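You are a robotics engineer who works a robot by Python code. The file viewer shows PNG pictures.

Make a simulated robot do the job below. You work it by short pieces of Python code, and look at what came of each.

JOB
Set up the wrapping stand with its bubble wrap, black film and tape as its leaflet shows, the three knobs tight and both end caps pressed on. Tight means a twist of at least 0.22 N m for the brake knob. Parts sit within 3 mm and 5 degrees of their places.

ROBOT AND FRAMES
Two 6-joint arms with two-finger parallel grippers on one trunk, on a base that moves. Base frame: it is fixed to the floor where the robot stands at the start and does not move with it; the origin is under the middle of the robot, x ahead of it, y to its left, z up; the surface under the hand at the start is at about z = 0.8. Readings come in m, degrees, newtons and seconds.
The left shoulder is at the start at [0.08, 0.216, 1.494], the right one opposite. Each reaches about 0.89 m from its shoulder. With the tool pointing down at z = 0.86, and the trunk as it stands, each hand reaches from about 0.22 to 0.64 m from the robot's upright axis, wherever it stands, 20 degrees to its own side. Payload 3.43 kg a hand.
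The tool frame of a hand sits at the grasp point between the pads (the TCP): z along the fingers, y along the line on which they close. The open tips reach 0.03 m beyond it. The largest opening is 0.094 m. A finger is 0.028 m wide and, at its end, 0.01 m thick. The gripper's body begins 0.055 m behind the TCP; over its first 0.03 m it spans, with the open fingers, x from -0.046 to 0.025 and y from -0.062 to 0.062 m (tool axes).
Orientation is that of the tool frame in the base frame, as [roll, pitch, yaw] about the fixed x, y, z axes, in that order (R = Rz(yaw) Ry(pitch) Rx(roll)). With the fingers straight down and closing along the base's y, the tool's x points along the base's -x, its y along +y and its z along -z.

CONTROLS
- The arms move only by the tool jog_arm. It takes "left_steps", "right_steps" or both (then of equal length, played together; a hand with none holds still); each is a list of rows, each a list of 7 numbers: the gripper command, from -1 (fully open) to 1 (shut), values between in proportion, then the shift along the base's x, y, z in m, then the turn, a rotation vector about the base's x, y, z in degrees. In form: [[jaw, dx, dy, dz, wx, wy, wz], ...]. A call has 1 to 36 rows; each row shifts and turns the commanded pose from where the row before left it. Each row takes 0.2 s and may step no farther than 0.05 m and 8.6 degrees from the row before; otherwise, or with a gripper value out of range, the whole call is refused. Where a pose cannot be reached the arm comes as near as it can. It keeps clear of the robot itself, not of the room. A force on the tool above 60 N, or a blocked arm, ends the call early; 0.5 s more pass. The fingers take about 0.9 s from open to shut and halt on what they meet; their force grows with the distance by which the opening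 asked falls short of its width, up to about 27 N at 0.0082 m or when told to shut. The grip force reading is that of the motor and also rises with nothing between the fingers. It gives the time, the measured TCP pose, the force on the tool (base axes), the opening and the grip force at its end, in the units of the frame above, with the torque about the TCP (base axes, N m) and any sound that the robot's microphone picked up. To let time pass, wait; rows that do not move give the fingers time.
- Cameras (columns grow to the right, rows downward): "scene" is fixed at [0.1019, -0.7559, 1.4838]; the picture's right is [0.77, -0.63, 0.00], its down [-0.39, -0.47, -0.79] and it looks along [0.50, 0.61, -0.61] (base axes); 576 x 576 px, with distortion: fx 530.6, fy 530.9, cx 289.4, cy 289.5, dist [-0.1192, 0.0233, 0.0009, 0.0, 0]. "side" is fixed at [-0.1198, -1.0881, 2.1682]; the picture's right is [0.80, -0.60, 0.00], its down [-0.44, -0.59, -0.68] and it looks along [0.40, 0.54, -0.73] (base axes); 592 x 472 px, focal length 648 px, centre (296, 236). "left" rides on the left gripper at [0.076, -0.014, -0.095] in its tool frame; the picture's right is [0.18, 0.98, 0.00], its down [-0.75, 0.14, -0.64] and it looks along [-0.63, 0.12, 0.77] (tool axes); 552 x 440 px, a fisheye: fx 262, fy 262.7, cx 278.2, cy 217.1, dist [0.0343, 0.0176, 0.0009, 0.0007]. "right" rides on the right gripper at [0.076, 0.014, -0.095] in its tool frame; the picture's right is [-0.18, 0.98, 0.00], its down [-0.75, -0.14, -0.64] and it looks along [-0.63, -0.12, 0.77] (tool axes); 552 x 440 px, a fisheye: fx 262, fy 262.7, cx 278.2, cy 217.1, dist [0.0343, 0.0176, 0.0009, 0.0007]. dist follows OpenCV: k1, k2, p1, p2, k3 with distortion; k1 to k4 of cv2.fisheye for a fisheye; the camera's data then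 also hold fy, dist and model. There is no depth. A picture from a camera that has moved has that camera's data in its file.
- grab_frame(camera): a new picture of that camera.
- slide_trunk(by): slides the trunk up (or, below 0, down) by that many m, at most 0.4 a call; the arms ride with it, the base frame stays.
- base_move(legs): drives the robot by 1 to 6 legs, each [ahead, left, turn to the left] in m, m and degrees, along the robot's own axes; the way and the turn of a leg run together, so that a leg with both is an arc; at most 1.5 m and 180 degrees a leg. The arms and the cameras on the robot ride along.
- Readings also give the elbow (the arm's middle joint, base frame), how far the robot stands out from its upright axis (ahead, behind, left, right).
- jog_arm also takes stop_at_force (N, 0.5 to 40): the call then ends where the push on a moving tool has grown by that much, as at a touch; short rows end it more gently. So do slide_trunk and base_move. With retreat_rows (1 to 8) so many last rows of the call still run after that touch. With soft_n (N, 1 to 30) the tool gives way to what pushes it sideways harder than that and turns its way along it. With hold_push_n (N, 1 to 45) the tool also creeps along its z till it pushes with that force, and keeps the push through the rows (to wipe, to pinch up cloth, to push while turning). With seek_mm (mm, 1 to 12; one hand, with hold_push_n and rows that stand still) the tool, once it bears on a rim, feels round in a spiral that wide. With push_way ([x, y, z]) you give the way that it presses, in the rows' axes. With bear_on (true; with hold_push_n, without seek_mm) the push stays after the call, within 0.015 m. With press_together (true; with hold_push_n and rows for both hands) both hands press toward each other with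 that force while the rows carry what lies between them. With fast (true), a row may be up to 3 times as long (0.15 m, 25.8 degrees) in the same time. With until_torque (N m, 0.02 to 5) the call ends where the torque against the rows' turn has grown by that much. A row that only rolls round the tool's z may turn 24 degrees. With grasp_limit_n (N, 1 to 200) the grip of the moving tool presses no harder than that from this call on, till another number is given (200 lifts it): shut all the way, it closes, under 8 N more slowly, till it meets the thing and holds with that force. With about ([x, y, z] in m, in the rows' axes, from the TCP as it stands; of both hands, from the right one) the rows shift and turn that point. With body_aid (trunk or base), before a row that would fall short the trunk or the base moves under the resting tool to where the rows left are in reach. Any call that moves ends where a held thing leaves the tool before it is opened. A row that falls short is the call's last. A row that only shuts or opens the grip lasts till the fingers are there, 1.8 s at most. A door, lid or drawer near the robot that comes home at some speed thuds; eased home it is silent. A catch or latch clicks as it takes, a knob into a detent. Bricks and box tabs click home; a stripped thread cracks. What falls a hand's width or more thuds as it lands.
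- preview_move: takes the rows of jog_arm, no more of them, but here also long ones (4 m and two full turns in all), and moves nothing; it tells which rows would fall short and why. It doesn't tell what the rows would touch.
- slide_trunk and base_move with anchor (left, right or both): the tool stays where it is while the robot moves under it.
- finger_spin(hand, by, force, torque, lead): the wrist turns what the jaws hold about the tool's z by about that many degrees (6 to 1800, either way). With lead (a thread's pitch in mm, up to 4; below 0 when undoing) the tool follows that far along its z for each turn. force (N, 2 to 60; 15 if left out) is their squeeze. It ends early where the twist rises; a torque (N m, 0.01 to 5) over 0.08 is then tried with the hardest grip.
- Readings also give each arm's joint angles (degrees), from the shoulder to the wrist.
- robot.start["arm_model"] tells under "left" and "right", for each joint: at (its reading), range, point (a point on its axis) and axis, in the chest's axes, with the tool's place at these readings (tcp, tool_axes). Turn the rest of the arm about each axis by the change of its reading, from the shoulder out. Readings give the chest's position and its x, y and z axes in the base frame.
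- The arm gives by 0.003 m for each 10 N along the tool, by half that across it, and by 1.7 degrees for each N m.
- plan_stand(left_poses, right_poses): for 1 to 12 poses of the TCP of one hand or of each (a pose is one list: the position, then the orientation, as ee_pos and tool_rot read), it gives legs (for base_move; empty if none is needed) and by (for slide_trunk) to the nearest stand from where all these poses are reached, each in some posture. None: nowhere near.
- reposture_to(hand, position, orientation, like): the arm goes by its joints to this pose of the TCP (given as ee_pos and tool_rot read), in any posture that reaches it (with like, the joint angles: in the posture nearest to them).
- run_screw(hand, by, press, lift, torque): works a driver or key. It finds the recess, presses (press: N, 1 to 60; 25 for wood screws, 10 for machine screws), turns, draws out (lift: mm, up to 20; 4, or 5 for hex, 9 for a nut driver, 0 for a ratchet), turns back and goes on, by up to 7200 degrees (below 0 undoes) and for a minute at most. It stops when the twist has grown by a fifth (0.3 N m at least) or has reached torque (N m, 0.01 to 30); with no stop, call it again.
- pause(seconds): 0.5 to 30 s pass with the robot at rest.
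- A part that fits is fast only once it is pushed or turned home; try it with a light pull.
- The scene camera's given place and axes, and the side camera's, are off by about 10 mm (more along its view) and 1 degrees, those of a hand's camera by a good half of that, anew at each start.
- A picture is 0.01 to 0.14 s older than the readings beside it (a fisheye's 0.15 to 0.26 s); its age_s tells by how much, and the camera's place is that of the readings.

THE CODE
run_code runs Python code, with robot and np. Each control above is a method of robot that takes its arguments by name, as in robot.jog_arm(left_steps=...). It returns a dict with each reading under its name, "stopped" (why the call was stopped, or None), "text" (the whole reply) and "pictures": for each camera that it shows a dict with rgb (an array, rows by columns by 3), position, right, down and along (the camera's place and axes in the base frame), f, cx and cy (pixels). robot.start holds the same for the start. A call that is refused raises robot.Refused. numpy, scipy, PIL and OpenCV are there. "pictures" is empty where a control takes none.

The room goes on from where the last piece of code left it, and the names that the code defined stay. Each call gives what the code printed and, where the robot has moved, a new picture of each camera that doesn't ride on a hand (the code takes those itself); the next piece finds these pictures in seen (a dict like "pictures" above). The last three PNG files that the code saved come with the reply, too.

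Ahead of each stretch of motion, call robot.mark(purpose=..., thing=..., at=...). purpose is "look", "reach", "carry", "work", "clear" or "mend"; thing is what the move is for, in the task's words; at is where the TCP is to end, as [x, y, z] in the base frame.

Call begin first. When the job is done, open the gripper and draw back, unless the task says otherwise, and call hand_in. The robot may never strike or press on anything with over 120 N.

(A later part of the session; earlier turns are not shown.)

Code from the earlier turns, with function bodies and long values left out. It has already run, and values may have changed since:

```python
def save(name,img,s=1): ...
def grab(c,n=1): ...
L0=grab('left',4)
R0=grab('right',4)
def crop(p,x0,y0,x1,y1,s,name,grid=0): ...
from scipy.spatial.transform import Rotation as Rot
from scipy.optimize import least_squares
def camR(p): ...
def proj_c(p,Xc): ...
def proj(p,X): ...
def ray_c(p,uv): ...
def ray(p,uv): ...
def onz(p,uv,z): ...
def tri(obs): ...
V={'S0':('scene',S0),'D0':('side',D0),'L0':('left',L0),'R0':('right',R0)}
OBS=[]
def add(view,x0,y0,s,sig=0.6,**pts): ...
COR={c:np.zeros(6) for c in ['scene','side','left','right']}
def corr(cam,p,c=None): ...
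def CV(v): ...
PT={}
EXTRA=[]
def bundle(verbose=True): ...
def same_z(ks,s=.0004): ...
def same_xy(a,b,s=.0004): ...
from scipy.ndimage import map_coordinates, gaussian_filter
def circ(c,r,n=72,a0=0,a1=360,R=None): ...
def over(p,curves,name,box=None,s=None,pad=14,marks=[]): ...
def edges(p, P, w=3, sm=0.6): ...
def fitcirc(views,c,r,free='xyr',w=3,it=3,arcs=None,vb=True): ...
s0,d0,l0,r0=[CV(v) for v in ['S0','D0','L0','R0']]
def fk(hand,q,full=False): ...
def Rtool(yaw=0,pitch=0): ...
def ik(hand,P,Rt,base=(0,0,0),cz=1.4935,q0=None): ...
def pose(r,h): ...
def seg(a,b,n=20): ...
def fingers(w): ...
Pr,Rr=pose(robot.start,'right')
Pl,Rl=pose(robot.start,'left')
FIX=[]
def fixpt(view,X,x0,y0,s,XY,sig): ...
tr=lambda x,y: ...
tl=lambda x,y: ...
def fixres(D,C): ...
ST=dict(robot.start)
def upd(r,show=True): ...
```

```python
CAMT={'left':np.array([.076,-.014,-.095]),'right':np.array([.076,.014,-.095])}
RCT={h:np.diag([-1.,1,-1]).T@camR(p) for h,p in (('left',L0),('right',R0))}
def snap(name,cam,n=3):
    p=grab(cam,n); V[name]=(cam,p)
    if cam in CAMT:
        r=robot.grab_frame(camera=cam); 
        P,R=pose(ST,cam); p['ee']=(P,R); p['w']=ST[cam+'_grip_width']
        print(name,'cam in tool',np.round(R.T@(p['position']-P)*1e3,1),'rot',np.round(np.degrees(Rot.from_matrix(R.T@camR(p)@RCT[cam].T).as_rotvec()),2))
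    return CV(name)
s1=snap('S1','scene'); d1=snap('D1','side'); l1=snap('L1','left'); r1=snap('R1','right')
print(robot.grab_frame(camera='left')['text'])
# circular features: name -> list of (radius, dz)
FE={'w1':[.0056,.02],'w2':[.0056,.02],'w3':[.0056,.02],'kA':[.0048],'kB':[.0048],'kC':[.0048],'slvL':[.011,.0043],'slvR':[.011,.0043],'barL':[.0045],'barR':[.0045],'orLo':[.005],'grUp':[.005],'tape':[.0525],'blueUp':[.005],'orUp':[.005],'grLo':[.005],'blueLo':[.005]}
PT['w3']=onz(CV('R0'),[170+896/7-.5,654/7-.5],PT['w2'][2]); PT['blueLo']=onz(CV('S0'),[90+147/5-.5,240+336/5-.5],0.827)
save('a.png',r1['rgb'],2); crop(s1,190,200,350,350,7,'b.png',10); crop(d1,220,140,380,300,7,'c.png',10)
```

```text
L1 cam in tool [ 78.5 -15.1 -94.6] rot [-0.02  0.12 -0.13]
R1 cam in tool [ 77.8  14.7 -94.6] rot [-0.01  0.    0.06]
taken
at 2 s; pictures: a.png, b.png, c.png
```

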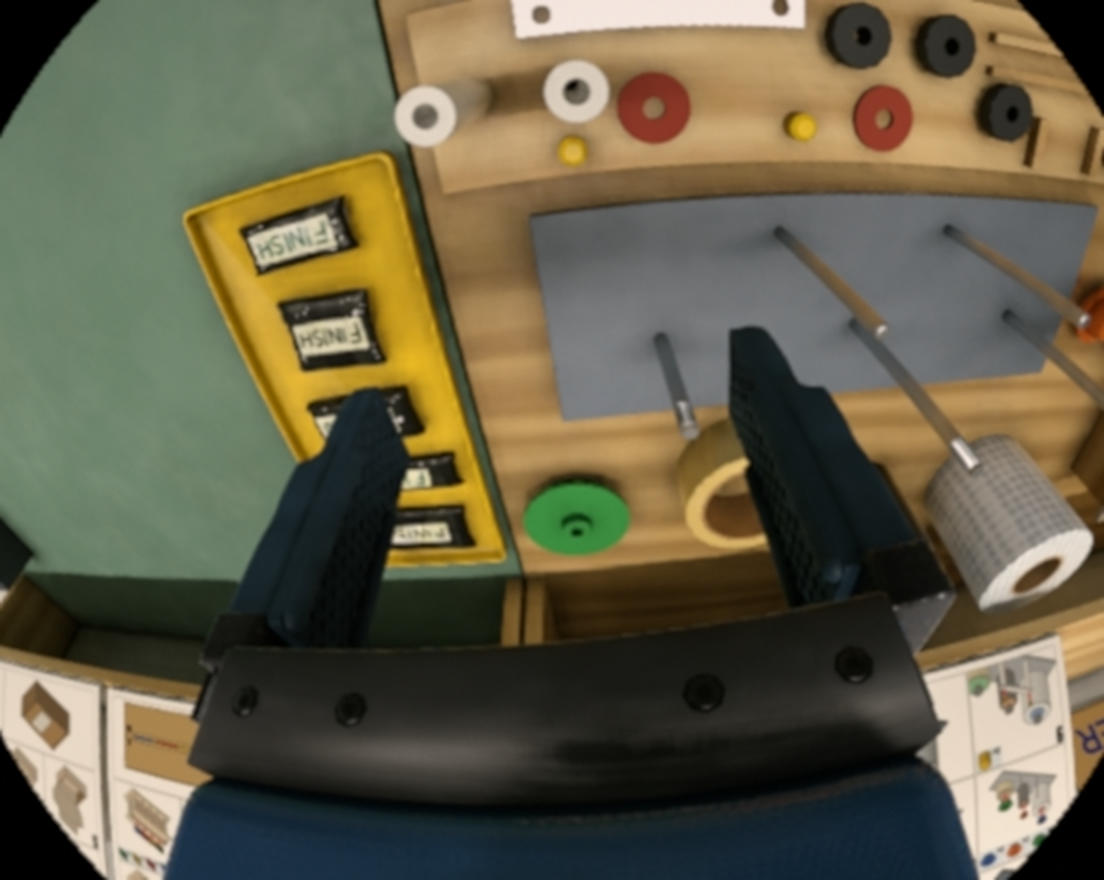

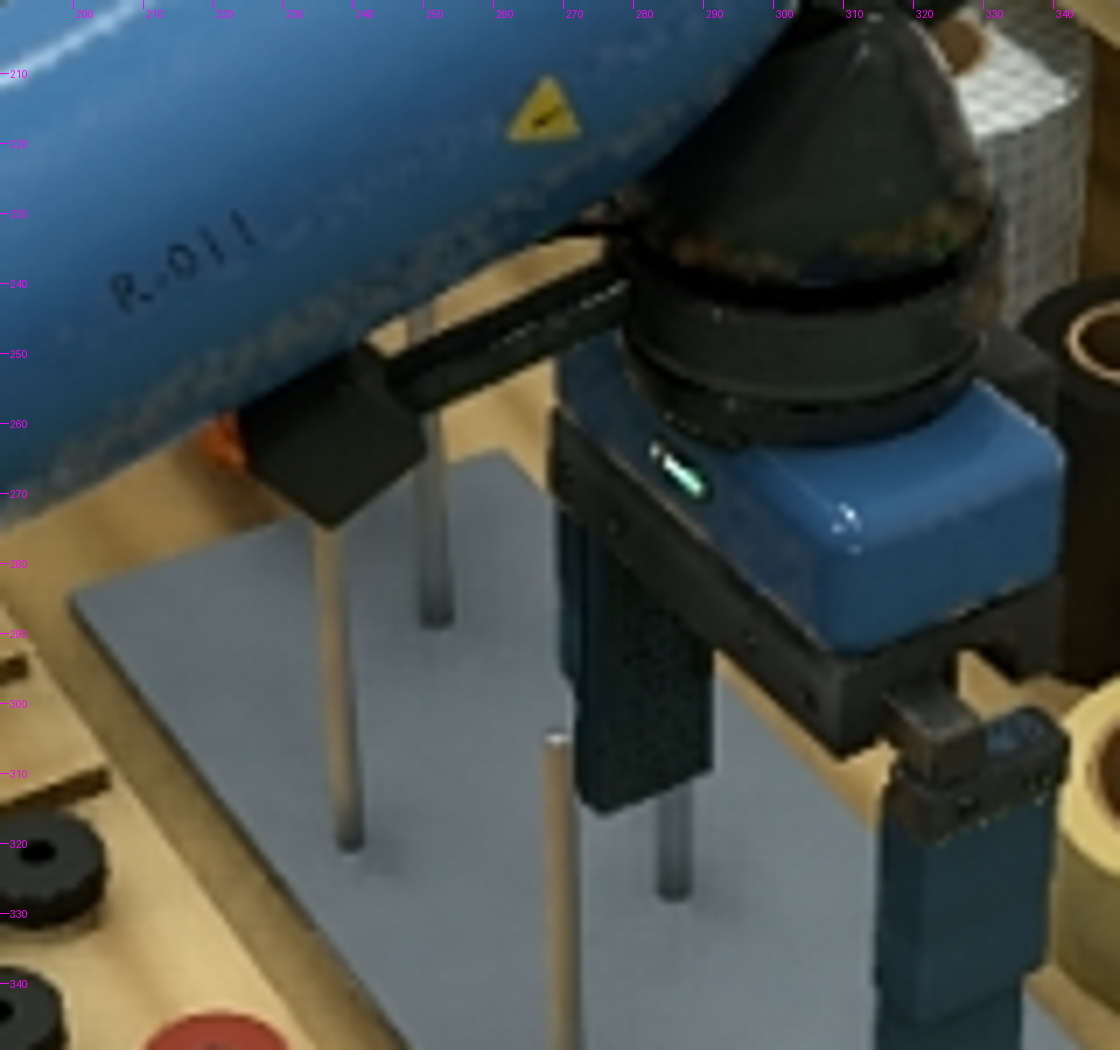

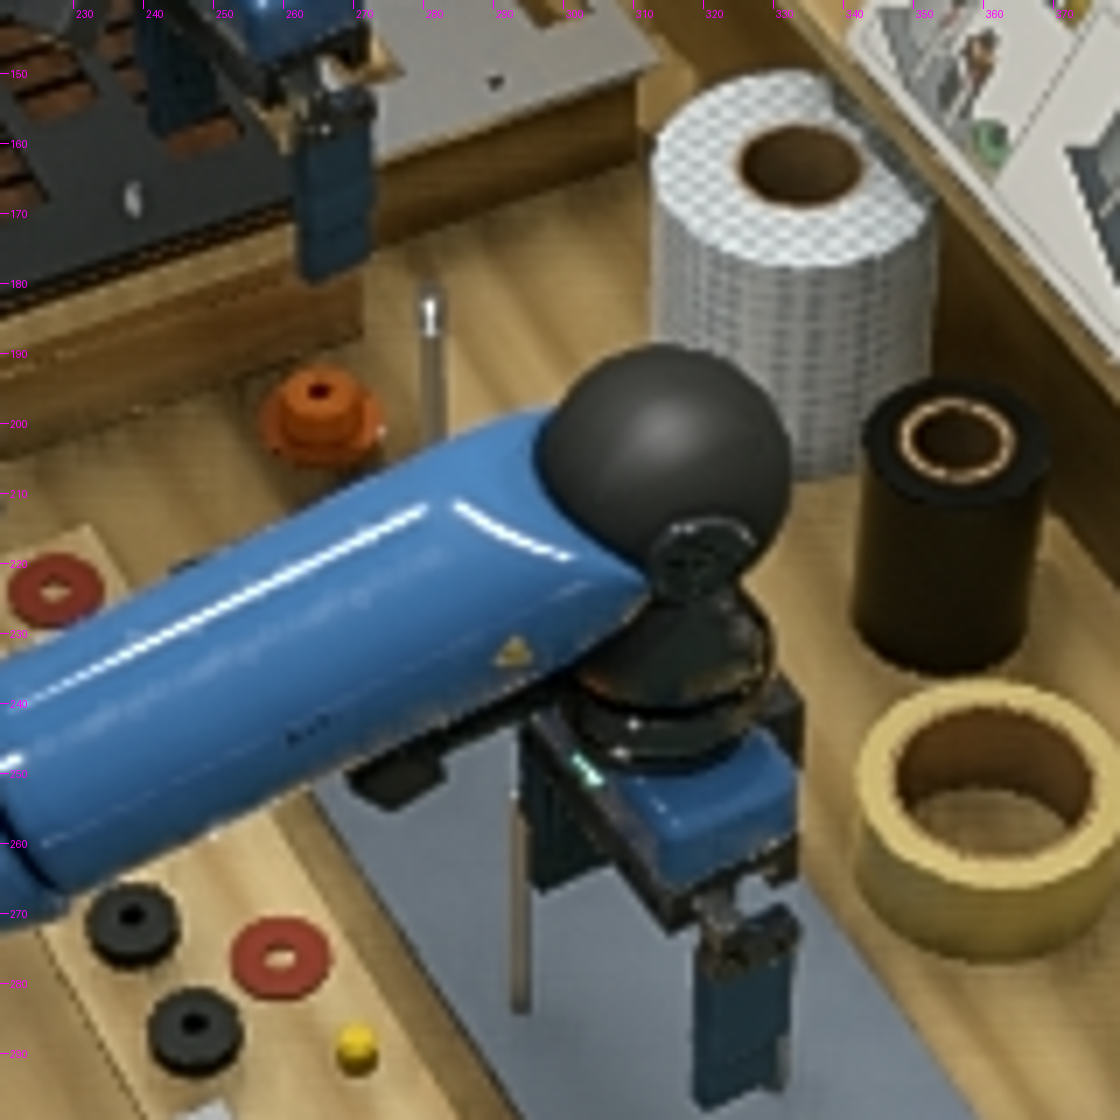

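```python
from scipy.sparse import lil_matrix
DV={}   # per-view pose offsets (base axes)
LOBS=[]
PINS={'sTt':.004,'sFt':.004,'sBt':.004,'pLt':.0035,'pRt':.0035}
def applyd(q,d):
    q=dict(q); q['position']=q['position']+d[:3]; q['right'],q['down'],q['along']=(Rot.from_rotvec(d[3:]).as_matrix()@camR(q)).T; return q
def CV(v):
    q=corr(*V[v]); return applyd(q,DV[v]) if v in DV else q
def bundle(verbose=True,show=None):
    from collections import Counter
    cnt=Counter(o[1] for o in OBS); names=[k for k in cnt if cnt[k]>1]
    cams=list(COR); hv=[v for v in V if V[v][0] in CAMT and any(o[0]==v for o in OBS)]
    X0=[PT[k] if k in PT else tri([(CV(o[0]),o[2]) for o in OBS if o[1]==k])[0] for k in names]
    x0=np.r_[np.concatenate([COR[c] for c in cams]),np.ravel(X0),np.ravel([DV.get(v,np.zeros(6)) for v in hv])]
    n1=24+3*len(names); ni={k:i for i,k in enumerate(names)}
    byv={}
    for v in V:
        os_=[o for o in OBS if o[0]==v and o[1] in ni]; ls=[o for o in LOBS if o[0]==v and o[1] in ni]
        if os_: byv[v]=([ni[o[1]] for o in os_],np.array([o[2] for o in os_]),np.array([o[3] for o in os_])[:,None],[ni[o[1]] for o in ls],np.array([o[2] for o in ls]),np.array([o[3] for o in ls]),np.array([o[4] for o in ls]),np.array([o[5] for o in ls]))
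    def f(x):
        C={c:x[6*i:6*i+6] for i,c in enumerate(cams)}; X=x[24:n1].reshape(-1,3); dv=dict(zip(hv,x[n1:].reshape(-1,6))); r=[]
        for v,(ii,uv,sg,li,lz,luv,ln,lsg) in byv.items():
            cam,p=V[v]; q=corr(cam,p,C[cam])
            if v in dv: q=applyd(q,dv[v]); r.append(dv[v]/np.r_[[SIGP]*3,[np.radians(SIGR)]*3])
            r.append(((proj(q,X[ii])-uv)/sg).ravel())
            if li: r.append(((proj(q,np.c_[X[li,:2],lz])-luv)*ln).sum(1)/lsg)
        for c in cams:
            s=np.r_[[.007,.007,.012],[np.radians(.7)]*3] if c in('scene','side') else np.r_[[.004]*3,[np.radians(.4)]*3]
            r.append(C[c]/s)
        D=dict(zip(names,X))
        for e in EXTRA: r.append(np.atleast_1d(e(D,C)))
        return np.concatenate(r)
    s=least_squares(f,x0,loss='soft_l1',f_scale=2,x_scale=.001,max_nfev=15)
    for i,c in enumerate(cams): COR[c]=s.x[6*i:6*i+6]
    for v,d in zip(hv,s.x[n1:].reshape(-1,6)): DV[v]=d
    sd=np.sqrt(np.diag(np.linalg.inv(s.jac.T@s.jac)))
    for i,k in enumerate(names): PT[k]=s.x[24+3*i:27+3*i]
    if verbose:
        for i,c in enumerate(cams): print(c,np.round(COR[c][:3]*1e3,1),np.round(np.degrees(COR[c][3:]),2),'sd',np.round(sd[6*i:6*i+3]*1e3,1),np.round(np.degrees(sd[6*i+3:6*i+6]),2))
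        for v in hv[-8:]: print(v,np.round(DV[v][:3]*1e3,1),np.round(np.degrees(DV[v][3:]),2))
        for i,k in enumerate(names):
            if show is None or k in show:
                print(k,PT[k],'sd',np.round(sd[24+3*i:27+3*i]*1e3,1),' '.join('%s:%.1f'%(o[0],np.linalg.norm(proj(CV(o[0]),PT[k])[0]-o[2])) for o in OBS if o[1]==k))
SIGP,SIGR=.0008,.1
def tryc(p,c,r,w=4):
    c=np.array(c,float); uv=proj(p,circ(c,r,36)); H,W=p['rgb'].shape[:2]
    if uv.min()<3 or uv[:,0].max()>W-4 or uv[:,1].max()>H-4: return None
    rp=np.linalg.norm(uv-uv.mean(0),axis=1).min()
    # coarse search of the shift
    img=gaussian_filter(p['rgb'].astype(float),(.8,.8,0)); t=np.gradient(uv,axis=0); t/=np.linalg.norm(t,axis=1)[:,None]; n=np.c_[t[:,1],-t[:,0]]
    sh=np.array([(a,b) for a in np.arange(-w,w+.1,.5) for b in np.arange(-w,w+.1,.5)])
    def smp(Q): return np.stack([map_coordinates(img[...,k],[Q[...,1],Q[...,0]],order=1,mode='nearest') for k in range(3)],-1)
    Q=uv[None]+sh[:,None]; g=smp(Q+n)-smp(Q-n); sc=np.linalg.norm(g.mean(1),axis=1)
    c2=onz(p,proj(p,c)[0]+sh[sc.argmax()],c[2])
    try:
        c3,r3=fitcirc([p],c2,r,'xyr',w=min(1.5,rp*.6),vb=False)
        e,g=edges(p,circ(c3,r3,36),min(1.5,rp*.6)); Q=onz(p,e,c3[2]); err=np.abs(np.linalg.norm(Q[:,:2]-c3[:2],axis=1)-r3)/r3*rp
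    except Exception as ex: return None
    return c3,r3,np.mean(err<.35)*len(e)/36,np.median(g),rp
def autoobs(v,names=None,w=4,vb=True):
    p=CV(v); out=[]
    for k in (names or FE):
        if k not in FE: continue
        for r in FE[k]:
            t=tryc(p,PT[k],r,w)
            if t and abs(t[1]-r)<max(.0006,.04*r) and t[2]>.75 and t[3]>5:
                uv=proj(p,t[0])[0]; OBS[:]=[o for o in OBS if not(o[0]==v and o[1]==k)]; OBS.append((v,k,uv,.25)); out.append('%s%s'%(k,np.round((t[0]-PT[k])[:2]*1e3,1))); break
    if vb: print(v,' '.join(out))
def pinobs(v,k,zs,w=3,vb=True):
    p=CV(v); img=gaussian_filter(p['rgb'].astype(float),(.6,.6,0)); out=[]
    LOBS[:]=[o for o in LOBS if not(o[0]==v and o[1]==k)]
    for z in zs:
        X=np.r_[PT[k][:2],z]; u=proj(p,X)[0]; t=proj(p,X+[0,0,.002])[0]-u; t/=np.linalg.norm(t); n=np.array([t[1],-t[0]])
        side=np.cross(X-p['position'],[0,0,1]); side/=np.linalg.norm(side); hw=abs((proj(p,X+side*PINS[k])[0]-u)@n)
        ss=np.arange(-hw-w-2,hw+w+2,.1); Q=u+ss[:,None,None]*n+np.arange(-2,2.1,1)[None,:,None]*t
        prof=np.stack([map_coordinates(img[...,c],[Q[...,1],Q[...,0]],order=3,mode='nearest').mean(1) for c in range(3)],-1)
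        g=np.linalg.norm(np.gradient(prof,axis=0),axis=1)*10
        cs=np.arange(-w,w,.1); sc=np.sqrt(np.interp(cs-hw,ss,g)*np.interp(cs+hw,ss,g)); c=cs[sc.argmax()]
        e=[]
        for sg in(-1,1):
            m=np.abs(ss-c-sg*hw)<1.2; e.append(ss[m][g[m].argmax()])
        dw=(e[1]-e[0])/2-hw
        if sc.max()>3 and abs(dw)<.6: LOBS.append((v,k,z,u+n*(e[0]+e[1])/2,n,.4)); out.append('%.1f(d%.1f)'%((e[0]+e[1])/2,(e[1]-e[0])/hw*PINS[k]*1e3))
        else: out.append('-')
    if vb: print(v,k,' '.join(out))
for v in ['S0','D0','L0','R0','L1','R1']: autoobs(v)
add('S1',190,200,7,sBb=(436,618),sFb=(675,890),plFL=(502,449))
add('D1',220,140,7,orLo=(319,391),w1=(56,591))
add('R1',0,0,2,sig=.8,cap2=(572,151),cap1=(801,127),pRt=(881,329),pLt=(1085,321),sTt=(690,432),sFt=(973,464),sTb=(661,339),pRb=(780,233),pLb=(949,231),sFb=(857,325),sBb=(1009,317),plNR=(531,215),plFR=(564,420),plFL=(1040,373),bub=(1036,574))
OBS[:]=[o for o in OBS if not(o[0]=='S0' and o[1]=='plNL')]
EXTRA[:]=[same_z(['plNL','plNR','plFR','plFL','pLb','pRb','sTb','sBb','sFb']),same_z(['w1','w2','w3']),same_z(['kA','kB','kC']),same_z(['trFL','trFR','trNR']),same_xy('sTb','sTt'),same_xy('sBb','sBt'),same_xy('sFb','sFt'),same_xy('pLb','pLt'),same_xy('pRb','pRt'),same_z(['pLt','pRt']),same_z(['slvL','slvR']),same_z(['barL','barR']),fixres]
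bundle()
```

```text
S0 kA[-0.1 -0.3] kB[-0.5 -0.8] kC[-0.2 -0.2] slvL[ 0.  -0.3] slvR[-0.1 -0.6] barL[-0.3 -0.5] barR[-0.5 -0.8] grUp[ 0.3 -0.2] tape[1.6 1.4] blueUp[-0.2 -0.6] orUp[-0.1 -0.4] grLo[ 0.1 -0.5] blueLo[-0.3 -0.4]
D0 w2[-0.3 -0.8] kA[0.  0.1] kB[ 0.4 -0.2] slvL[-0.2 -0.3] slvR[-0.4 -0.6] barL[-0.4 -0.4] barR[-0.8 -0.7] grUp[-0.2 -0.4] tape[1.1 0.8] blueUp[-0.  -0.1] orUp[0.3 0.1] grLo[ 0.  -0.5]
L0 w1[ 0.4 -0.1] orLo[-0.  0.] tape[ 1.6 -1.7]
R0 w2[-0.3 -0.8] w3[ 0.1 -0.1] kA[0.  0.2] kB[ 0.3 -0.1] slvL[0.1 0.1] slvR[0.1 0. ] barL[ 0.2 -0.1] barR[ 0.2 -0.1] orLo[0.6 0.2] grUp[-0.6 -0.2] tape[2.5 0. ]
L1 w1[-1.1 -1.9] orLo[-2.1 -1.5] tape[ 0.1 -1.6]
R1 w2[-0.2 -2.3] w3[-0.3 -1.8] kA[ 0.8 -1.8] kB[ 1.  -1.9] kC[ 0.8 -1.2] slvL[-0.3 -1.4] slvR[-0.5 -1.4]
scene [12.9  3.1 -7.7] [-0.24 -0.06 -0.11] sd [1.9 2.  2.8] [0.14 0.13 0.16]
side [ 3.3 -0.9 -2.1] [-0.68 -0.25 -0.34] sd [4.2 4.5 5.4] [0.15 0.15 0.16]
left [-0.7 -1.7  6.4] [-0.23 -0.06 -0.12] sd [0.6 0.6 0.9] [0.2  0.18 0.15]
right [-0.  -9.3  3.4] [ 0.42 -0.13 -0.12] sd [0.6 0.5 0.8] [0.17 0.16 0.13]
L0 [-0.  -0.9 -0.4] [-0.05  0.04  0.06]
R0 [-0.3  0.   0.1] [ 0.01  0.01 -0.08]
L1 [0.7 0.3 0.6] [ 0.01 -0.08 -0.04]
R1 [0.1 1.2 0.4] [0.01 0.01 0.12]
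w1 [0.4793 0.0578 0.8058] sd [1.  1.  1.5] S0:0.1 R0:0.8 L0:0.1 L1:0.1 D1:0.2
w2 [ 0.4453 -0.1577  0.8059] sd [0.8 0.8 1.5] S0:0.7 D0:0.0 R0:0.0 R1:0.0
cap1 [ 0.4408 -0.2161  0.8191] sd [1.2 1.5 3. ] S0:0.5 D0:0.3 R0:0.5 R1:1.0
trFL [0.5115 0.0848 0.8022] sd [1.1 1.2 1.4] S0:0.3 R0:0.4 L0:0.4
trFR [ 0.4313 -0.4204  0.8022] sd [1.1 1.  1.4] S0:0.4 D0:0.2 R0:0.4
trNR [ 0.3303 -0.4043  0.8023] sd [1.1 1.  1.3] S0:0.2 D0:0.3 R0:0.2
plNR [ 0.4584 -0.3761  0.8101] sd [1.  0.9 1.3] S0:1.0 D0:1.3 R0:0.8 R1:0.7
pLb [ 0.522  -0.1099  0.8103] sd [0.8 0.7 1.2] S0:0.1 R0:0.2 L0:0.1 R1:0.6
pRb [ 0.5038 -0.2336  0.8103] sd [0.8 0.7 1.3] S0:0.3 D0:0.3 R0:0.4 L0:0.2 R1:0.3
pRt [ 0.5036 -0.2336  0.9342] sd [0.8 0.7 1. ] S0:0.6 R1:0.7
plFR [ 0.6056 -0.3991  0.8102] sd [1.3 1.1 1.3] S0:0.4 D0:0.1 R0:0.4 R1:0.5
sTb [ 0.5588 -0.3193  0.8104] sd [1.  0.8 1.3] S0:0.3 D0:0.4 R0:0.1 L0:0.1 R1:0.1
sTt [ 0.5587 -0.3193  0.9066] sd [1.  0.7 1.3] S0:0.2 D0:0.4 R0:0.5 R1:0.4
film [ 0.7721 -0.1597  0.896 ] sd [6.1 5.8 6.4] S0:0.0 D0:0.0
bub [ 0.8064 -0.0146  0.919 ] sd [4.  3.6 3.1] S0:0.3 D0:0.0 R1:0.4
kC [ 0.3958 -0.1745  0.8209] sd [0.8 1.  1.7] D0:0.1 R0:0.5 S0:0.1 R1:0.1
sBt [ 0.6003 -0.0427  0.9801] sd [1.1 1.  1.5] D0:0.3 R0:0.4
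sFt [ 0.5792 -0.1827  0.9562] sd [0.9 0.8 1.1] D0:0.6 L0:0.8 R1:1.9
plNL [0.5216 0.0387 0.8102] sd [1.1 1.1 1.3] R0:0.5 L0:0.2
pLt [ 0.5219 -0.1099  0.9343] sd [0.7 0.7 0.9] R0:0.4 L0:0.6 R1:0.9
sFb [ 0.5792 -0.1825  0.8103] sd [0.9 0.8 1.3] L0:0.4 S1:0.1 R1:1.5
grUp [ 0.7088 -0.4163  0.8276] sd [1.4 1.1 1.6] L0:0.3 S0:0.1 D0:0.0 R0:0.2
plFL [0.6687 0.0165 0.8101] sd [1.4 1.2 1.3] L0:0.5 S1:0.7 R1:0.8
sBb [ 0.6003 -0.0427  0.8105] sd [1.1 1.  1.3] L0:0.6 R0:0.7 S1:0.4 R1:1.2
kA [ 0.4467 -0.0706  0.8208] sd [0.9 1.4 1.7] S0:0.1 D0:0.0 R0:0.1 R1:0.0
kB [ 0.405  -0.1172  0.8208] sd [0.8 1.2 1.7] S0:0.1 D0:0.1 R0:0.1 R1:0.1
slvL [ 0.393  -0.3334  0.9146] sd [0.6 0.6 0.9] S0:0.0 D0:0.0 R0:0.0 R1:0.0
slvR [ 0.3847 -0.3858  0.9146] sd [0.7 0.7 0.9] S0:0.0 D0:0.1 R0:0.1 R1:0.0
barL [ 0.3758 -0.2152  0.8099] sd [0.8 0.8 1.3] S0:0.0 D0:0.1 R0:0.0
barR [ 0.3543 -0.3376  0.81  ] sd [0.8 0.7 1.3] S0:0.0 D0:0.1 R0:0.1
tape [ 0.6996 -0.2743  0.8446] sd [1.2 0.9 1.4] S0:0.1 D0:0.0 L0:0.0 R0:0.1 L1:0.1
blueUp [ 0.308  -0.0905  0.8271] sd [1.6 3.9 4.3] S0:0.0 D0:0.0
orUp [ 0.3067 -0.2526  0.8301] sd [2.  4.4 6. ] S0:0.1 D0:0.1
grLo [ 0.2779 -0.3477  0.8272] sd [2.7 5.7 9.2] S0:0.0 D0:0.0
orLo [0.6208 0.0722 0.8272] sd [1.2 1.1 1.6] L0:0.0 R0:0.1 L1:0.1 D1:0.2
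w3 [ 0.4175 -0.2939  0.8058] sd [0.8 0.6 1.5] R0:0.1 R1:0.1
at 2 s; pictures: none, as the robot has not moved
```

```python
from scipy.spatial.transform import Slerp
from scipy.ndimage import gaussian_filter1d
CMD={h:list(pose(ST,h)) for h in('left','right')}
JAW={'left':-1.,'right':-1.}
def jw(w): return float(np.clip(1-2*w/.094,-1,1))
def plan(h,wps,v=.04,wv=8.,rnd=.012,n=None):
    # wps: (pos, R or None, jaw or None)
    P=[CMD[h][0]];R=[CMD[h][1]];J=[JAW[h]]
    for w in wps:
        w=tuple(w)+(None,)*(3-len(w))
        P.append(np.array(w[0],float)); R.append(R[-1] if w[1] is None else w[1]); J.append(J[-1] if w[2] is None else w[2])
    P=np.array(P); RR=Rot.from_matrix(np.array(R))
    L=np.maximum(np.maximum(np.linalg.norm(np.diff(P,axis=0),axis=1)/v,np.degrees((RR[1:]*RR[:-1].inv()).magnitude())/wv),1e-4)
    S=np.r_[0,np.cumsum(L)]; T=S[-1]; N=600; s=np.linspace(0,T,N)
    D=np.c_[[np.interp(s,S,P[:,i]) for i in range(3)]].T
    if len(P)>2:
        sg=rnd/v/(T/N); k=N-1
        E=np.vstack([2*D[0]-D[k:0:-1],D,2*D[-1]-D[-2:-k-2:-1]]); D=gaussian_filter1d(E,sg,axis=0,mode='nearest')[k:k+N]
    if n is None: n=int(np.ceil(T+min(2,T*1.0+.6)))
    wts=np.minimum(1,np.minimum(np.arange(n)+.7,n-np.arange(n)-.5)/2.); u=np.r_[0,np.cumsum(wts)]/wts.sum()*T; u[-1]=T
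    Q=np.c_[[np.interp(u,s,D[:,i]) for i in range(3)]].T; Q[0]=P[0]; Q[-1]=P[-1]
    Rq=Slerp(S,RR)(np.clip(u,0,T)); Jq=np.interp(u,S,J)
    rows=np.c_[Jq[1:],np.diff(Q,axis=0),np.degrees((Rq[1:]*Rq[:-1].inv()).as_rotvec())]
    if np.linalg.norm(rows[:,1:4],axis=1).max()>.0495 or np.linalg.norm(rows[:,4:],axis=1).max()>8.55: return plan(h,wps,v,wv,rnd,n+1)
    return rows
LOG=[]
def brief(r,hs):
    for h in hs:
        P,R=pose(r,h)
        print(h,'pos',P,'-cmd',np.round((P-CMD[h][0])*1e3,1),'rot',np.round(np.degrees(Rot.from_matrix(R@CMD[h][1].T).as_rotvec()),2),'F',r[h+'_ft_force'],'T',r[h+'_ft_torque'],'w',r[h+'_grip_width'],'ff',r[h+'_finger_force'])
    ex=[l for l in r['text'].split('\n') if not any(l.startswith(k) for k in('left_','right_','time_s','trunk travel','robot x','stands out','chest '))]
    print('t',r['time_s'],'chest',r['chest position'],'stopped',r['stopped'],'|',' / '.join(ex))
def run(rows,**kw):
    # rows: dict hand->array
    r=robot.jog_arm(**{h+'_steps':np.asarray(a,float).tolist() for h,a in rows.items()},**kw); upd(r,False); LOG.append(r['text'])
    for h,a in rows.items():
        a=np.asarray(a,float); JAW[h]=a[-1,0]; CMD[h][0]=CMD[h][0]+a[:,1:4].sum(0)
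        for w in a[:,4:]: CMD[h][1]=Rot.from_rotvec(np.radians(w)).as_matrix()@CMD[h][1]
    brief(r,rows)
    if r['stopped'] or any(k in kw for k in('hold_push_n','soft_n','seek_mm')):
        for h in rows: CMD[h][0]=pose(r,h)[0]
    return r
def chk(rows):
    t=robot.preview_move(**{h+'_steps':np.asarray(a,float).tolist() for h,a in rows.items()})['text']; return t
def go(h,wps,v=.04,wv=8.,rnd=.012,force=False,**kw):
    rows=plan(h,wps,v,wv,rnd); t=chk({h:rows})
    if 'fall short' in t and not 'no row' in t.lower() and not force: print('NOT RUN:',t); return None
    for i in range(0,len(rows),36):
        r=run({h:rows[i:i+36]},**kw)
        if r['stopped']: break
    return r
def still(h,jaw,n=1,**kw): return run({h:[[jaw,0,0,0,0,0,0]]*n},**kw)
YS=-8.7
RL=Rtool(YS-90)
rows=plan('left',[([PT['w1'][0],PT['w1'][1],.865],RL,jw(.054))]); print(rows, chk({'left':rows}))
robot.mark(purpose='reach',thing='washer',at=[.4793,.0578,.834])
go('left',[([PT['w1'][0],PT['w1'][1],.865],RL,jw(.054))])
l=snap('L2','left'); save('a.png',l['rgb'],2)
```

```text
[[-0.9774 -0.0025  0.0006 -0.0042  0.0111  0.0055 -2.6117]
 [-0.9226 -0.006   0.0014 -0.0101  0.027   0.0134 -6.3428]
 [-0.8582 -0.0071  0.0017 -0.0119  0.0317  0.0158 -7.4621]
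 [-0.7937 -0.0071  0.0017 -0.0119  0.0317  0.0158 -7.4621]
 [-0.7292 -0.0071  0.0017 -0.0119  0.0317  0.0158 -7.4621]
 [-0.6647 -0.0071  0.0017 -0.0119  0.0317  0.0158 -7.4621]
 [-0.6003 -0.0071  0.0017 -0.0119  0.0317  0.0158 -7.4621]
 [-0.5358 -0.0071  0.0017 -0.0119  0.0317  0.0158 -7.4621]
 [-0.4713 -0.0071  0.0017 -0.0119  0.0317  0.0158 -7.4621]
 [-0.4068 -0.0071  0.0017 -0.0119  0.0317  0.0158 -7.4621]
 [-0.3424 -0.0071  0.0017 -0.0119  0.0317  0.0158 -7.4621]
 [-0.2779 -0.0071  0.0017 -0.0119  0.0317  0.0158 -7.4621]
 [-0.2134 -0.0071  0.0017 -0.0119  0.0317  0.0158 -7.4621]
 [-0.1651 -0.0053  0.0013 -0.009   0.0238  0.0119 -5.5965]
 [-0.1489 -0.0018  0.0004 -0.003   0.0079  0.004  -1.8655]] every row is in reach
left pos [0.4792 0.0587 0.8657] -cmd [-0.1  0.9  0.7] rot [0.21 0.07 0.3 ] F [-0.1, -0.6, 0.3] T [0.01, 0.01, -0.01] w 0.0538 ff 0.0
t 5.3 chest [0.0683, -0.0022, 1.4933] stopped None | left joints allow a turn about the tool's z of: [100.0, -240.0]
L2 cam in tool [ 75.5 -16.6 -94.9] rot [ 0.07 -0.19 -0.02]
at 5 s; pictures: scene, side, a.png
```

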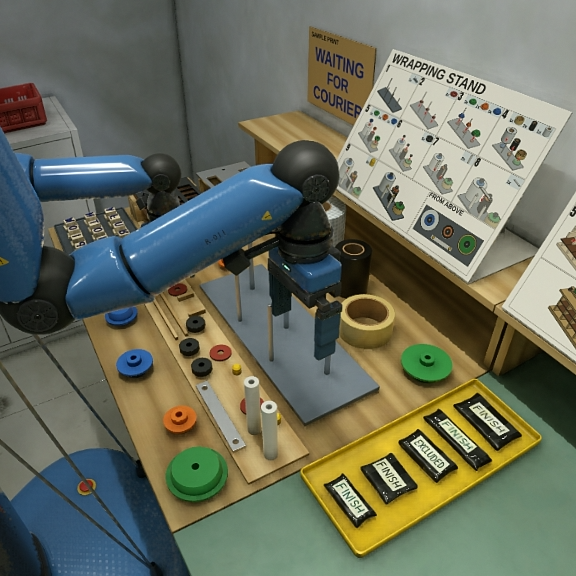

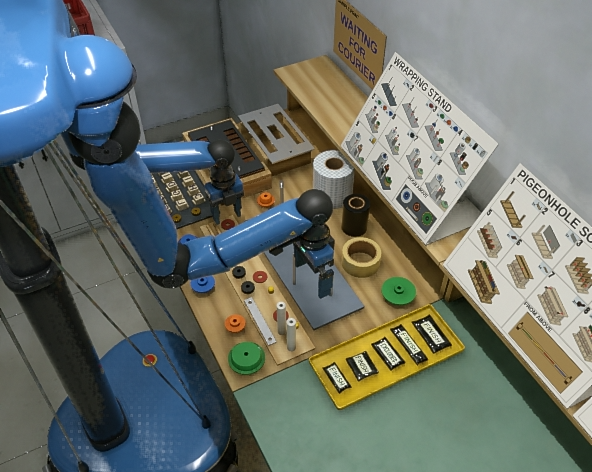

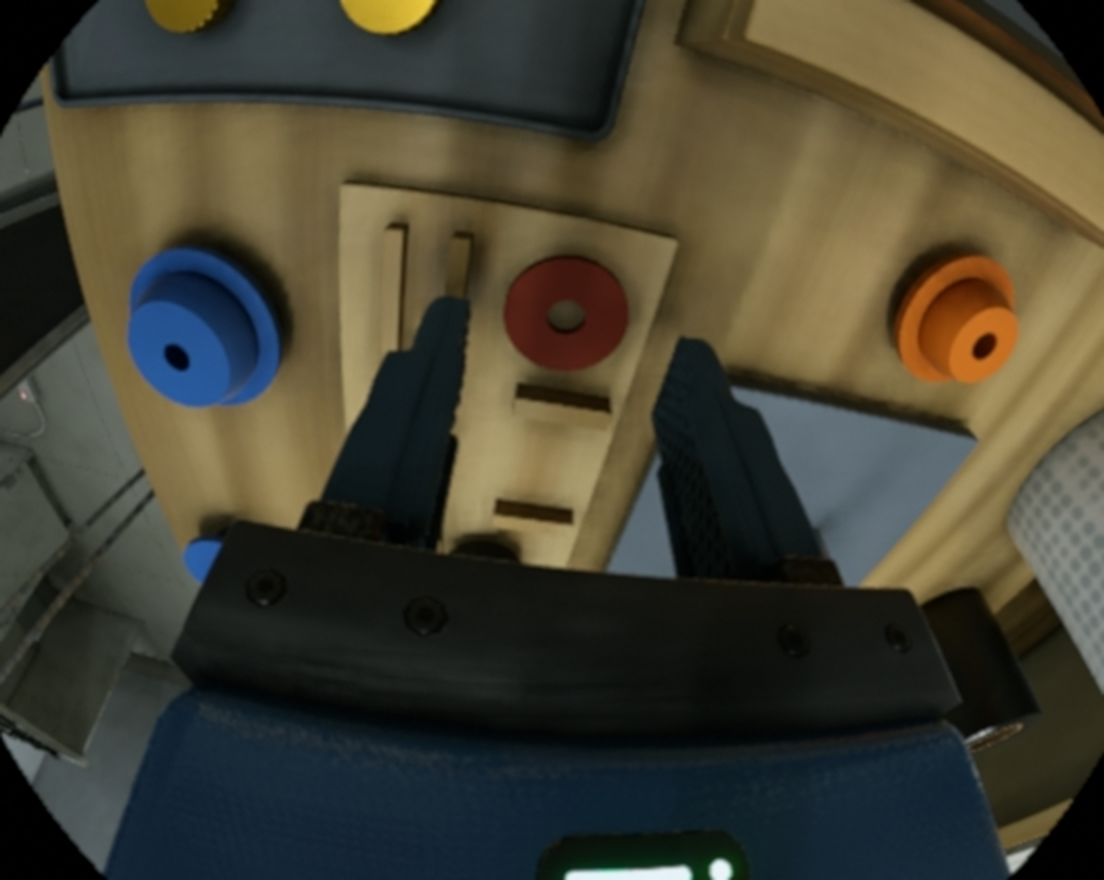

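```python
autoobs('L2',['w1','orLo','blueLo'],w=6)
add('L2',0,0,2,trFL=(678,240),trNL=(341,184),plFL=(976,437))
bundle(show=['w1','orLo','blueLo','trNL','trFL'])
l=CV('L2')
def tcp_true(v):
    # TCP pose from the solved camera pose
    cam,p=V[v]; q=applyd(p,DV[v]) if v in DV else p
    R=camR(q)@RCT[cam].T; return q['position']-R@CAMT[cam],R
for v in ['L0','L1','L2']: print(v,tcp_true(v)[0])
for nm,uv,z in [('rib long inner',(473,237),.803),('rib long inner',(468,290),.803),('rib short',(520,385),.803)]:
    X=onz(l,np.array(uv)/2-.5,z); print(nm,X,RL.T@(X-PT['w1']))
P,R=tcp_true('L2')
over(l,[P+c@R.T for c in fingers(.0538)]+[circ(PT['w1'],.02)],'a.png')
```

```text
L2 orLo[-1.3 -1.6] blueLo[-0.1 -2.2]
scene [13.4  2.8 -6.9] [-0.26 -0.1  -0.09] sd [1.7 1.9 2.5] [0.13 0.11 0.15]
side [ 4.3 -1.  -0.8] [-0.68 -0.29 -0.34] sd [4.1 4.3 4.7] [0.15 0.14 0.15]
left [-1.2 -1.9  5.7] [-0.3   0.09 -0.08] sd [0.6 0.6 0.8] [0.19 0.15 0.13]
right [-0.2 -9.2  3.6] [ 0.45 -0.08 -0.12] sd [0.5 0.5 0.8] [0.15 0.14 0.12]
L0 [-0.  -1.2 -0.8] [-0.09  0.05  0.05]
R0 [-0.4 -0.1  0.1] [ 0.02  0.01 -0.08]
L1 [ 0.7 -0.1  0.3] [-0.01 -0.07 -0.05]
R1 [0.1 1.2 0.4] [-0.    0.02  0.11]
L2 [-0.   0.7  0.6] [-0.01 -0.05  0.01]
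w1 [0.4789 0.0574 0.8062] sd [0.7 0.7 1.3] S0:0.1 R0:0.9 L0:0.1 L1:0.1 D1:0.2
trNL [0.4092 0.0995 0.8021] sd [1.  0.9 1.6] S0:0.2 L2:0.1
trFL [0.5111 0.084  0.8029] sd [0.7 0.8 1.1] S0:0.5 R0:0.6 L0:0.4 L2:0.2
blueLo [0.3486 0.054  0.8274] sd [0.9 0.9 1. ] S0:0.0 L2:0.0
orLo [0.6201 0.0718 0.8282] sd [0.8 0.7 1. ] L0:0.1 R0:0.2 L1:0.1 D1:0.3 L2:0.1
L0 [0.5724 0.0347 1.0224]
L1 [0.5712 0.0343 1.0225]
L2 [0.4765 0.059  0.8664]
rib long inner [0.4492 0.0818 0.803 ] [ 0.0196 -0.033   0.0032]
rib long inner [0.4469 0.064  0.803 ] [ 0.0017 -0.0326  0.0032]
rib short [0.4636 0.0277 0.803 ] [-0.0316 -0.0106  0.0032]
a.png box (183, 113, 381, 261) s 6
at 5 s; pictures: a.png
```

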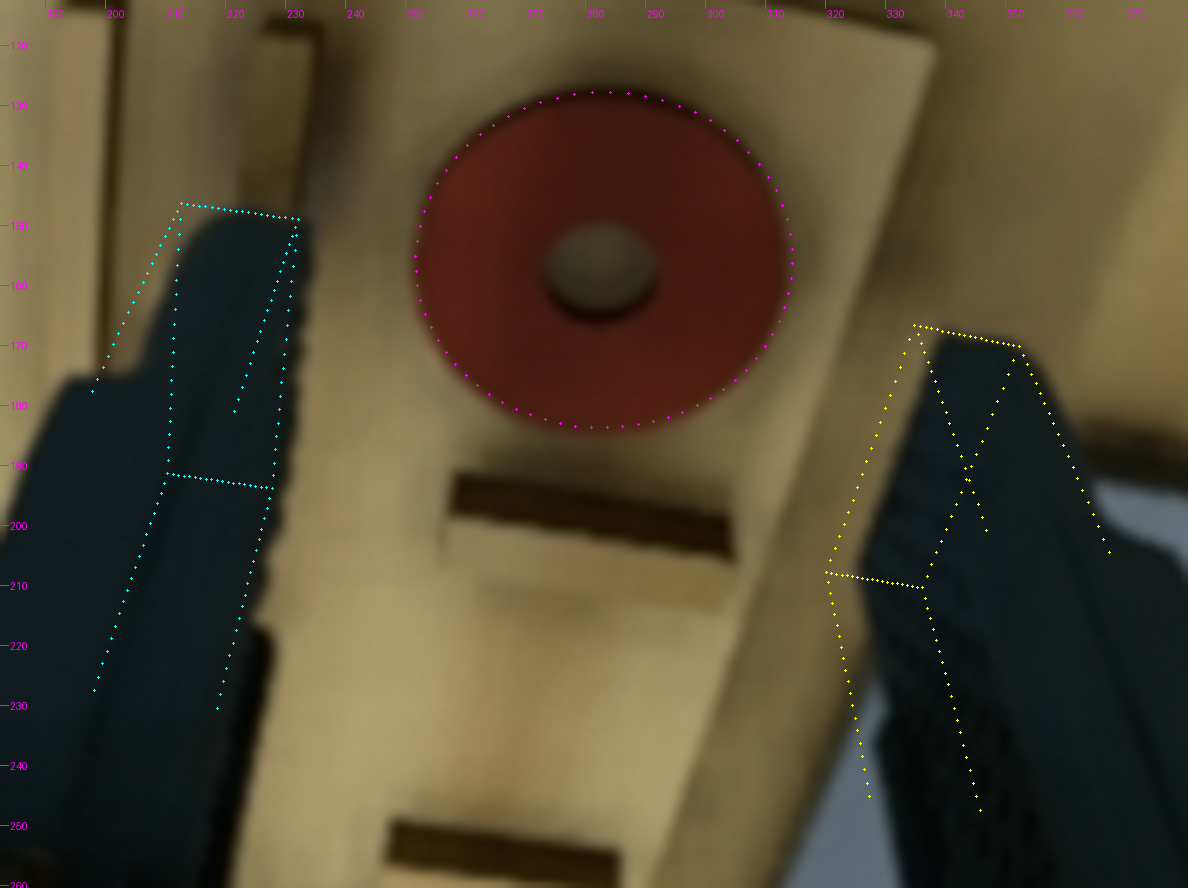

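```python
CAMT={h:pose(robot.start,h)[1].T@(p['position']-pose(robot.start,h)[0]) for h,p in(('left',L0),('right',R0))}
print(CAMT)
P,R=tcp_true('L2'); print(P,CMD['left'][0], np.degrees(Rot.from_matrix(R@CMD['left'][1].T).as_rotvec()))
OFF={'left':P-CMD['left'][0],'right':np.zeros(3)}
w=.046
tgt=PT['w1']+RL@[0,.0025,0]; tgt[2]=.846
go('left',[(tgt-OFF['left'],RL,jw(w))])
l=snap('L3','left')
autoobs('L3',['w1','orLo','blueLo'],w=6)
crop(l,190,110,380,260,7,'a.png',10)
```

```text
{'left': array([ 0.0757, -0.0159, -0.0958]), 'right': array([ 0.0762,  0.0154, -0.0939])}
[0.4784 0.059  0.8656] [0.4793 0.0578 0.865 ] [0.0237 0.1189 0.3333]
left pos [0.4821 0.056  0.8459] -cmd [-0.1  0.3  0.5] rot [0.24 0.27 0.4 ] F [0.0, -0.6, -1.1] T [0.0, -0.03, 0.01] w 0.0459 ff 0.1
t 6.1 chest [0.0686, -0.0023, 1.4933] stopped None | left joints allow a turn about the tool's z of: [100.0, -240.0]
L3 cam in tool [ 77.7 -14.9 -95.5] rot [-0.08 -0.14  0.02]
L3 orLo[1.2 1.6] blueLo[4.3 1. ]
at 6 s; pictures: scene, side, a.png
```

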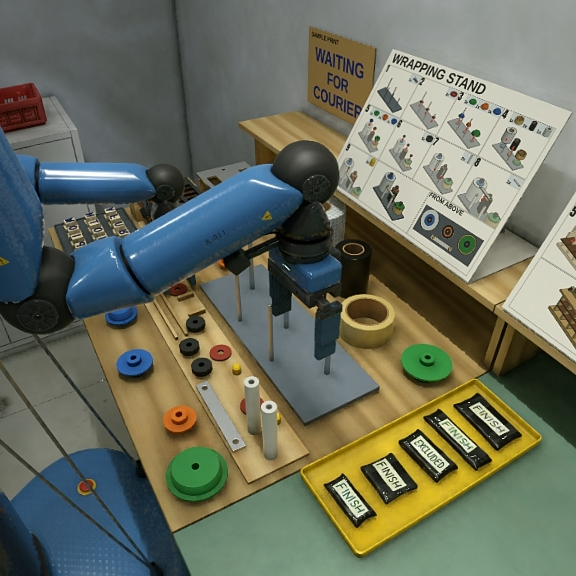

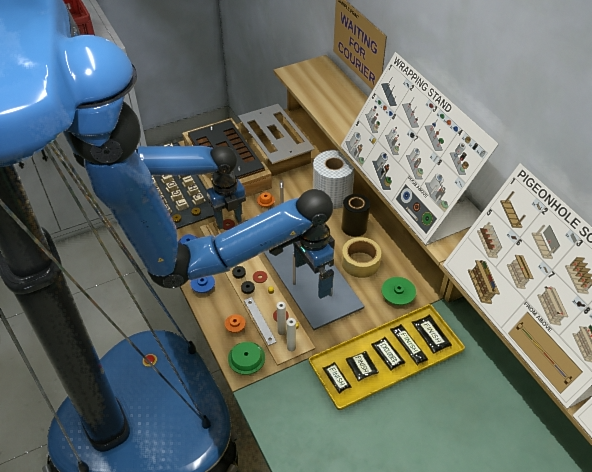

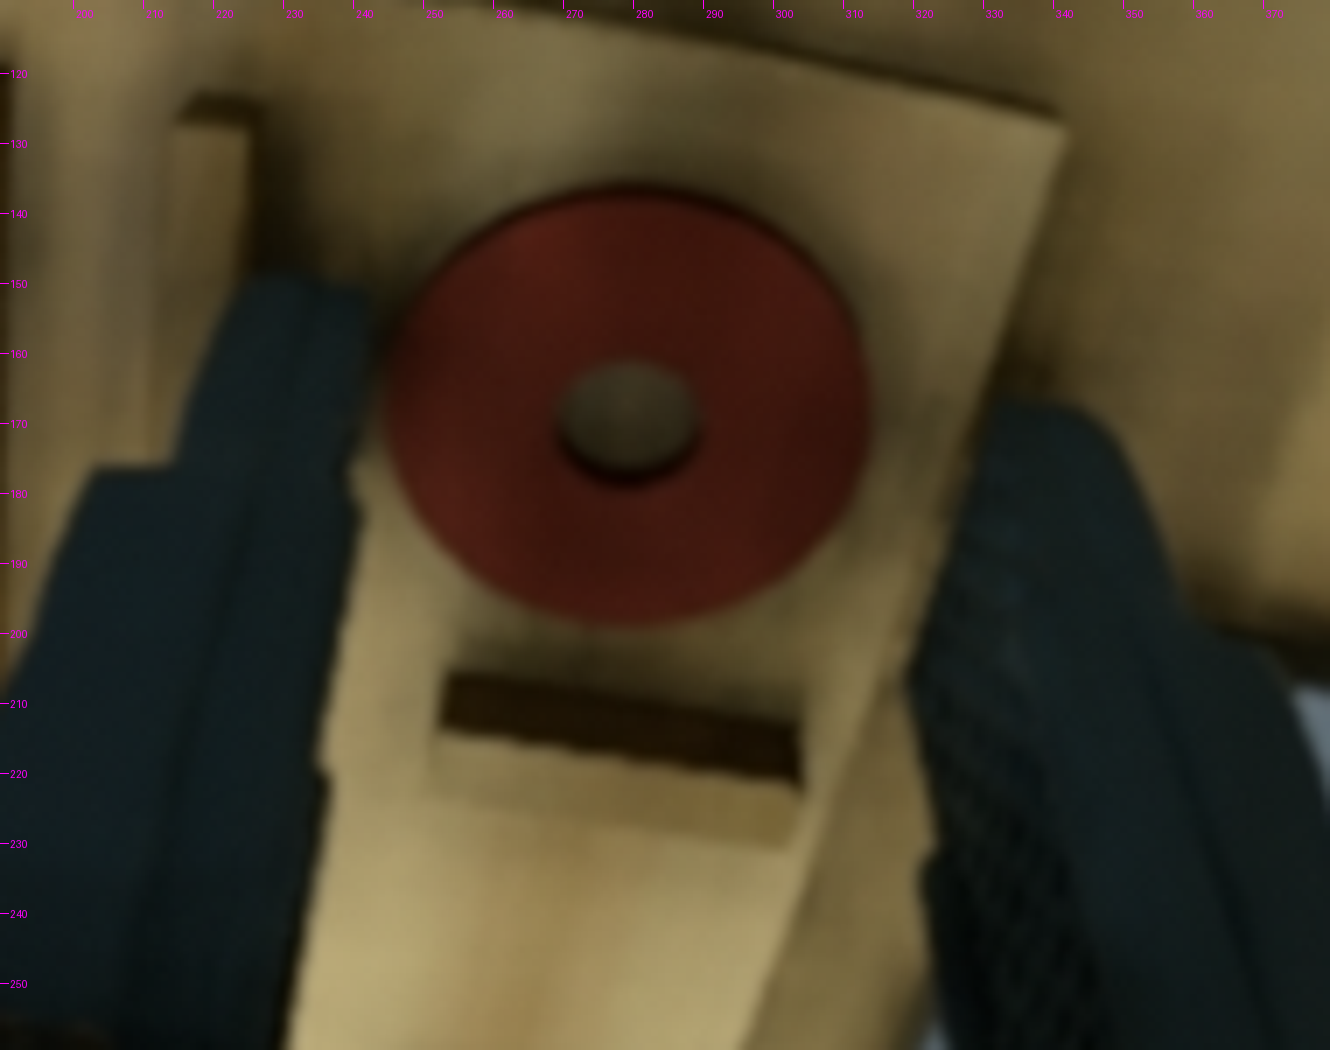

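```python
def fitpart(p,c,arcs,w=4,it=3,free='xy',vb=True,ret=False):
    # arcs: (r,dz,a0,a1), angle 0 = side nearest the camera
    c=np.array(c,float)
    for k in range(it):
        d=p['position']-c; a=np.degrees(np.arctan2(d[1],d[0]))
        E=[edges(p,circ(c+[0,0,dz],r,max(8,int((a1-a0)/4)),a+a0,a+a1),w if k==0 else min(w,2))[0] for r,dz,a0,a1 in arcs]
        idx=['xyz'.index(f) for f in free]
        def f(x):
            b=c.copy(); b[idx]=x; out=[]
            for (r,dz,a0,a1),e in zip(arcs,E):
                if len(e)==0: continue
                Q=np.atleast_2d(onz(p,e,b[2]+dz)); d=Q[:,:2]-b[:2]; N=b[:2]+d/np.linalg.norm(d,axis=1)[:,None]*r
                out.append(np.sign(np.linalg.norm(d,axis=1)-r)*np.linalg.norm(proj(p,np.c_[N,Q[:,2]])-e,axis=1))
            return np.concatenate(out)
        s=least_squares(f,c[idx],loss='cauchy',f_scale=.3,x_scale=.001); c[idx]=s.x
    if vb: print('c',c,'med %.2f n %d'%(np.median(abs(s.fun)),len(s.fun)))
    return c
WASH=[(.02,0,90,270),(.0056,0,-90,90)]
def setobs(v,k,c,sig=.25):
    OBS[:]=[o for o in OBS if not(o[0]==v and o[1]==k)]; OBS.append((v,k,proj(CV(v),c)[0],sig))
for v,k in [('L0','w1'),('L1','w1'),('L2','w1'),('L3','w1'),('R0','w1'),('R0','w2'),('R0','w3'),('R1','w2'),('R1','w3'),('S0','w1'),('S0','w2'),('D0','w2'),('D1','w1')]:
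    print(v,k,end=' '); setobs(v,k,fitpart(CV(v),PT[k],WASH,w=4 if v[0]=='L' else 2))
add('L3',190,110,7,trFL=(1070,130))
bundle(show=['w1','orLo','blueLo','trNL','trFL'])
P,R=tcp_true('L3'); print(P,CMD['left'][0],R.T@(PT['w1']-P))
```

```text
L0 w1 c [0.4789 0.0575 0.8062] med 0.10 n 80
L1 w1 c [0.4788 0.0573 0.8062] med 0.09 n 79
L2 w1 c [0.4785 0.0571 0.8062] med 0.30 n 90
L3 w1 c [0.4812 0.058  0.8062] med 0.20 n 90
R0 w1 c [0.4788 0.0587 0.8062] med 0.07 n 62
R0 w2 c [ 0.4455 -0.1573  0.8063] med 0.10 n 90
R0 w3 c [ 0.4176 -0.2937  0.8062] med 0.10 n 90
R1 w2 c [ 0.4455 -0.1572  0.8063] med 0.10 n 90
R1 w3 c [ 0.4174 -0.2938  0.8062] med 0.11 n 90
S0 w1 c [0.4789 0.0577 0.8062] med 0.09 n 66
S0 w2 c [ 0.4458 -0.1566  0.8063] med 0.10 n 74
D0 w2 c [ 0.4456 -0.1571  0.8063] med 0.09 n 68
D1 w1 c [0.4789 0.0575 0.8062] med 0.06 n 68
scene [12.5  3.3 -6.9] [-0.23 -0.02 -0.09] sd [1.6 1.8 2.4] [0.12 0.11 0.14]
side [ 3.3 -0.5 -1. ] [-0.66 -0.24 -0.31] sd [3.9 4.2 4.4] [0.14 0.13 0.14]
left [-1.3 -2.   5.7] [-0.37  0.06 -0.04] sd [0.5 0.6 0.8] [0.19 0.14 0.13]
right [ 0.  -9.3  3.7] [ 0.41 -0.14 -0.1 ] sd [0.5 0.5 0.8] [0.15 0.14 0.12]
L0 [ 0.2 -1.2 -0.7] [-0.09  0.05  0.06]
R0 [-0.3  0.   0. ] [ 0.02  0.   -0.08]
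L1 [ 0.8 -0.   0.4] [-0.   -0.07 -0.05]
R1 [0.2 1.3 0.4] [0.01 0.01 0.12]
L2 [0.8 0.9 0. ] [-0.01 -0.06  0.07]
L3 [-1.7 -0.2  0.6] [-0.01  0.03 -0.09]
trNL [0.4101 0.0996 0.8017] sd [0.9 0.8 1.5] S0:0.1 L2:0.0
trFL [0.5121 0.084  0.8029] sd [0.7 0.6 1. ] S0:0.6 R0:0.7 L0:0.3 L2:0.3 L3:0.7
blueLo [0.3494 0.0541 0.8268] sd [0.8 0.7 0.9] S0:0.2 L2:0.1 L3:0.1
orLo [0.621  0.0719 0.8276] sd [0.8 0.6 0.9] L0:0.0 R0:0.2 L1:0.1 D1:0.2 L2:0.2 L3:0.2
w1 [0.4793 0.0575 0.8065] sd [0.6 0.5 0.8] L0:0.2 L1:0.1 L2:0.1 L3:0.1 R0:0.2 S0:0.1 D1:0.1
[0.4816 0.0573 0.8463] [0.4822 0.0557 0.8454] [-0.0002 -0.0021  0.0398]
at 6 s; pictures: none, as the robot has not moved
```

```python
d=RL@[0,.0003,0]
rows=[[JAW['left'],d[0],d[1],-.003,0,0,0]]+[[JAW['left'],0,0,-.0012,0,0,0]]*11
r=run({'left':rows},stop_at_force=3)
l=snap('L4','left')
setobs('L4','w1',fitpart(l,PT['w1'],WASH)); autoobs('L4',['orLo','blueLo'],w=6)
crop(l,190,110,380,260,7,'a.png',10)
```

```text
left pos [0.4803 0.0558 0.8355] -cmd [-2.2  0.1  6.3] rot [0.13 0.18 0.4 ] F [-0.3, 0.3, 1.4] T [0.0, 0.01, -0.01] w 0.0459 ff 0.0
t 8.4 chest [0.0681, -0.0022, 1.4933] stopped stopped in row 9 (left hand): the force on the tool changed by as much as was asked; the commanded pose now lies on the row's line, as far along as the tool got | left joints allow a turn about the tool's z of: [100.0, -240.0] / stopped in row 9 (left hand): the force on the tool changed by as much as was asked; the commanded pose now lies on the row's line, as far along as the tool got
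L4 cam in tool [ 76.9 -14.6 -95.2] rot [ 0.03 -0.09  0.11]
c [0.4783 0.057  0.8065] med 0.39 n 89
L4 orLo[-1.4 -0.2] blueLo[-1.9 -0.7]
at 8 s; pictures: scene, side, a.png
```

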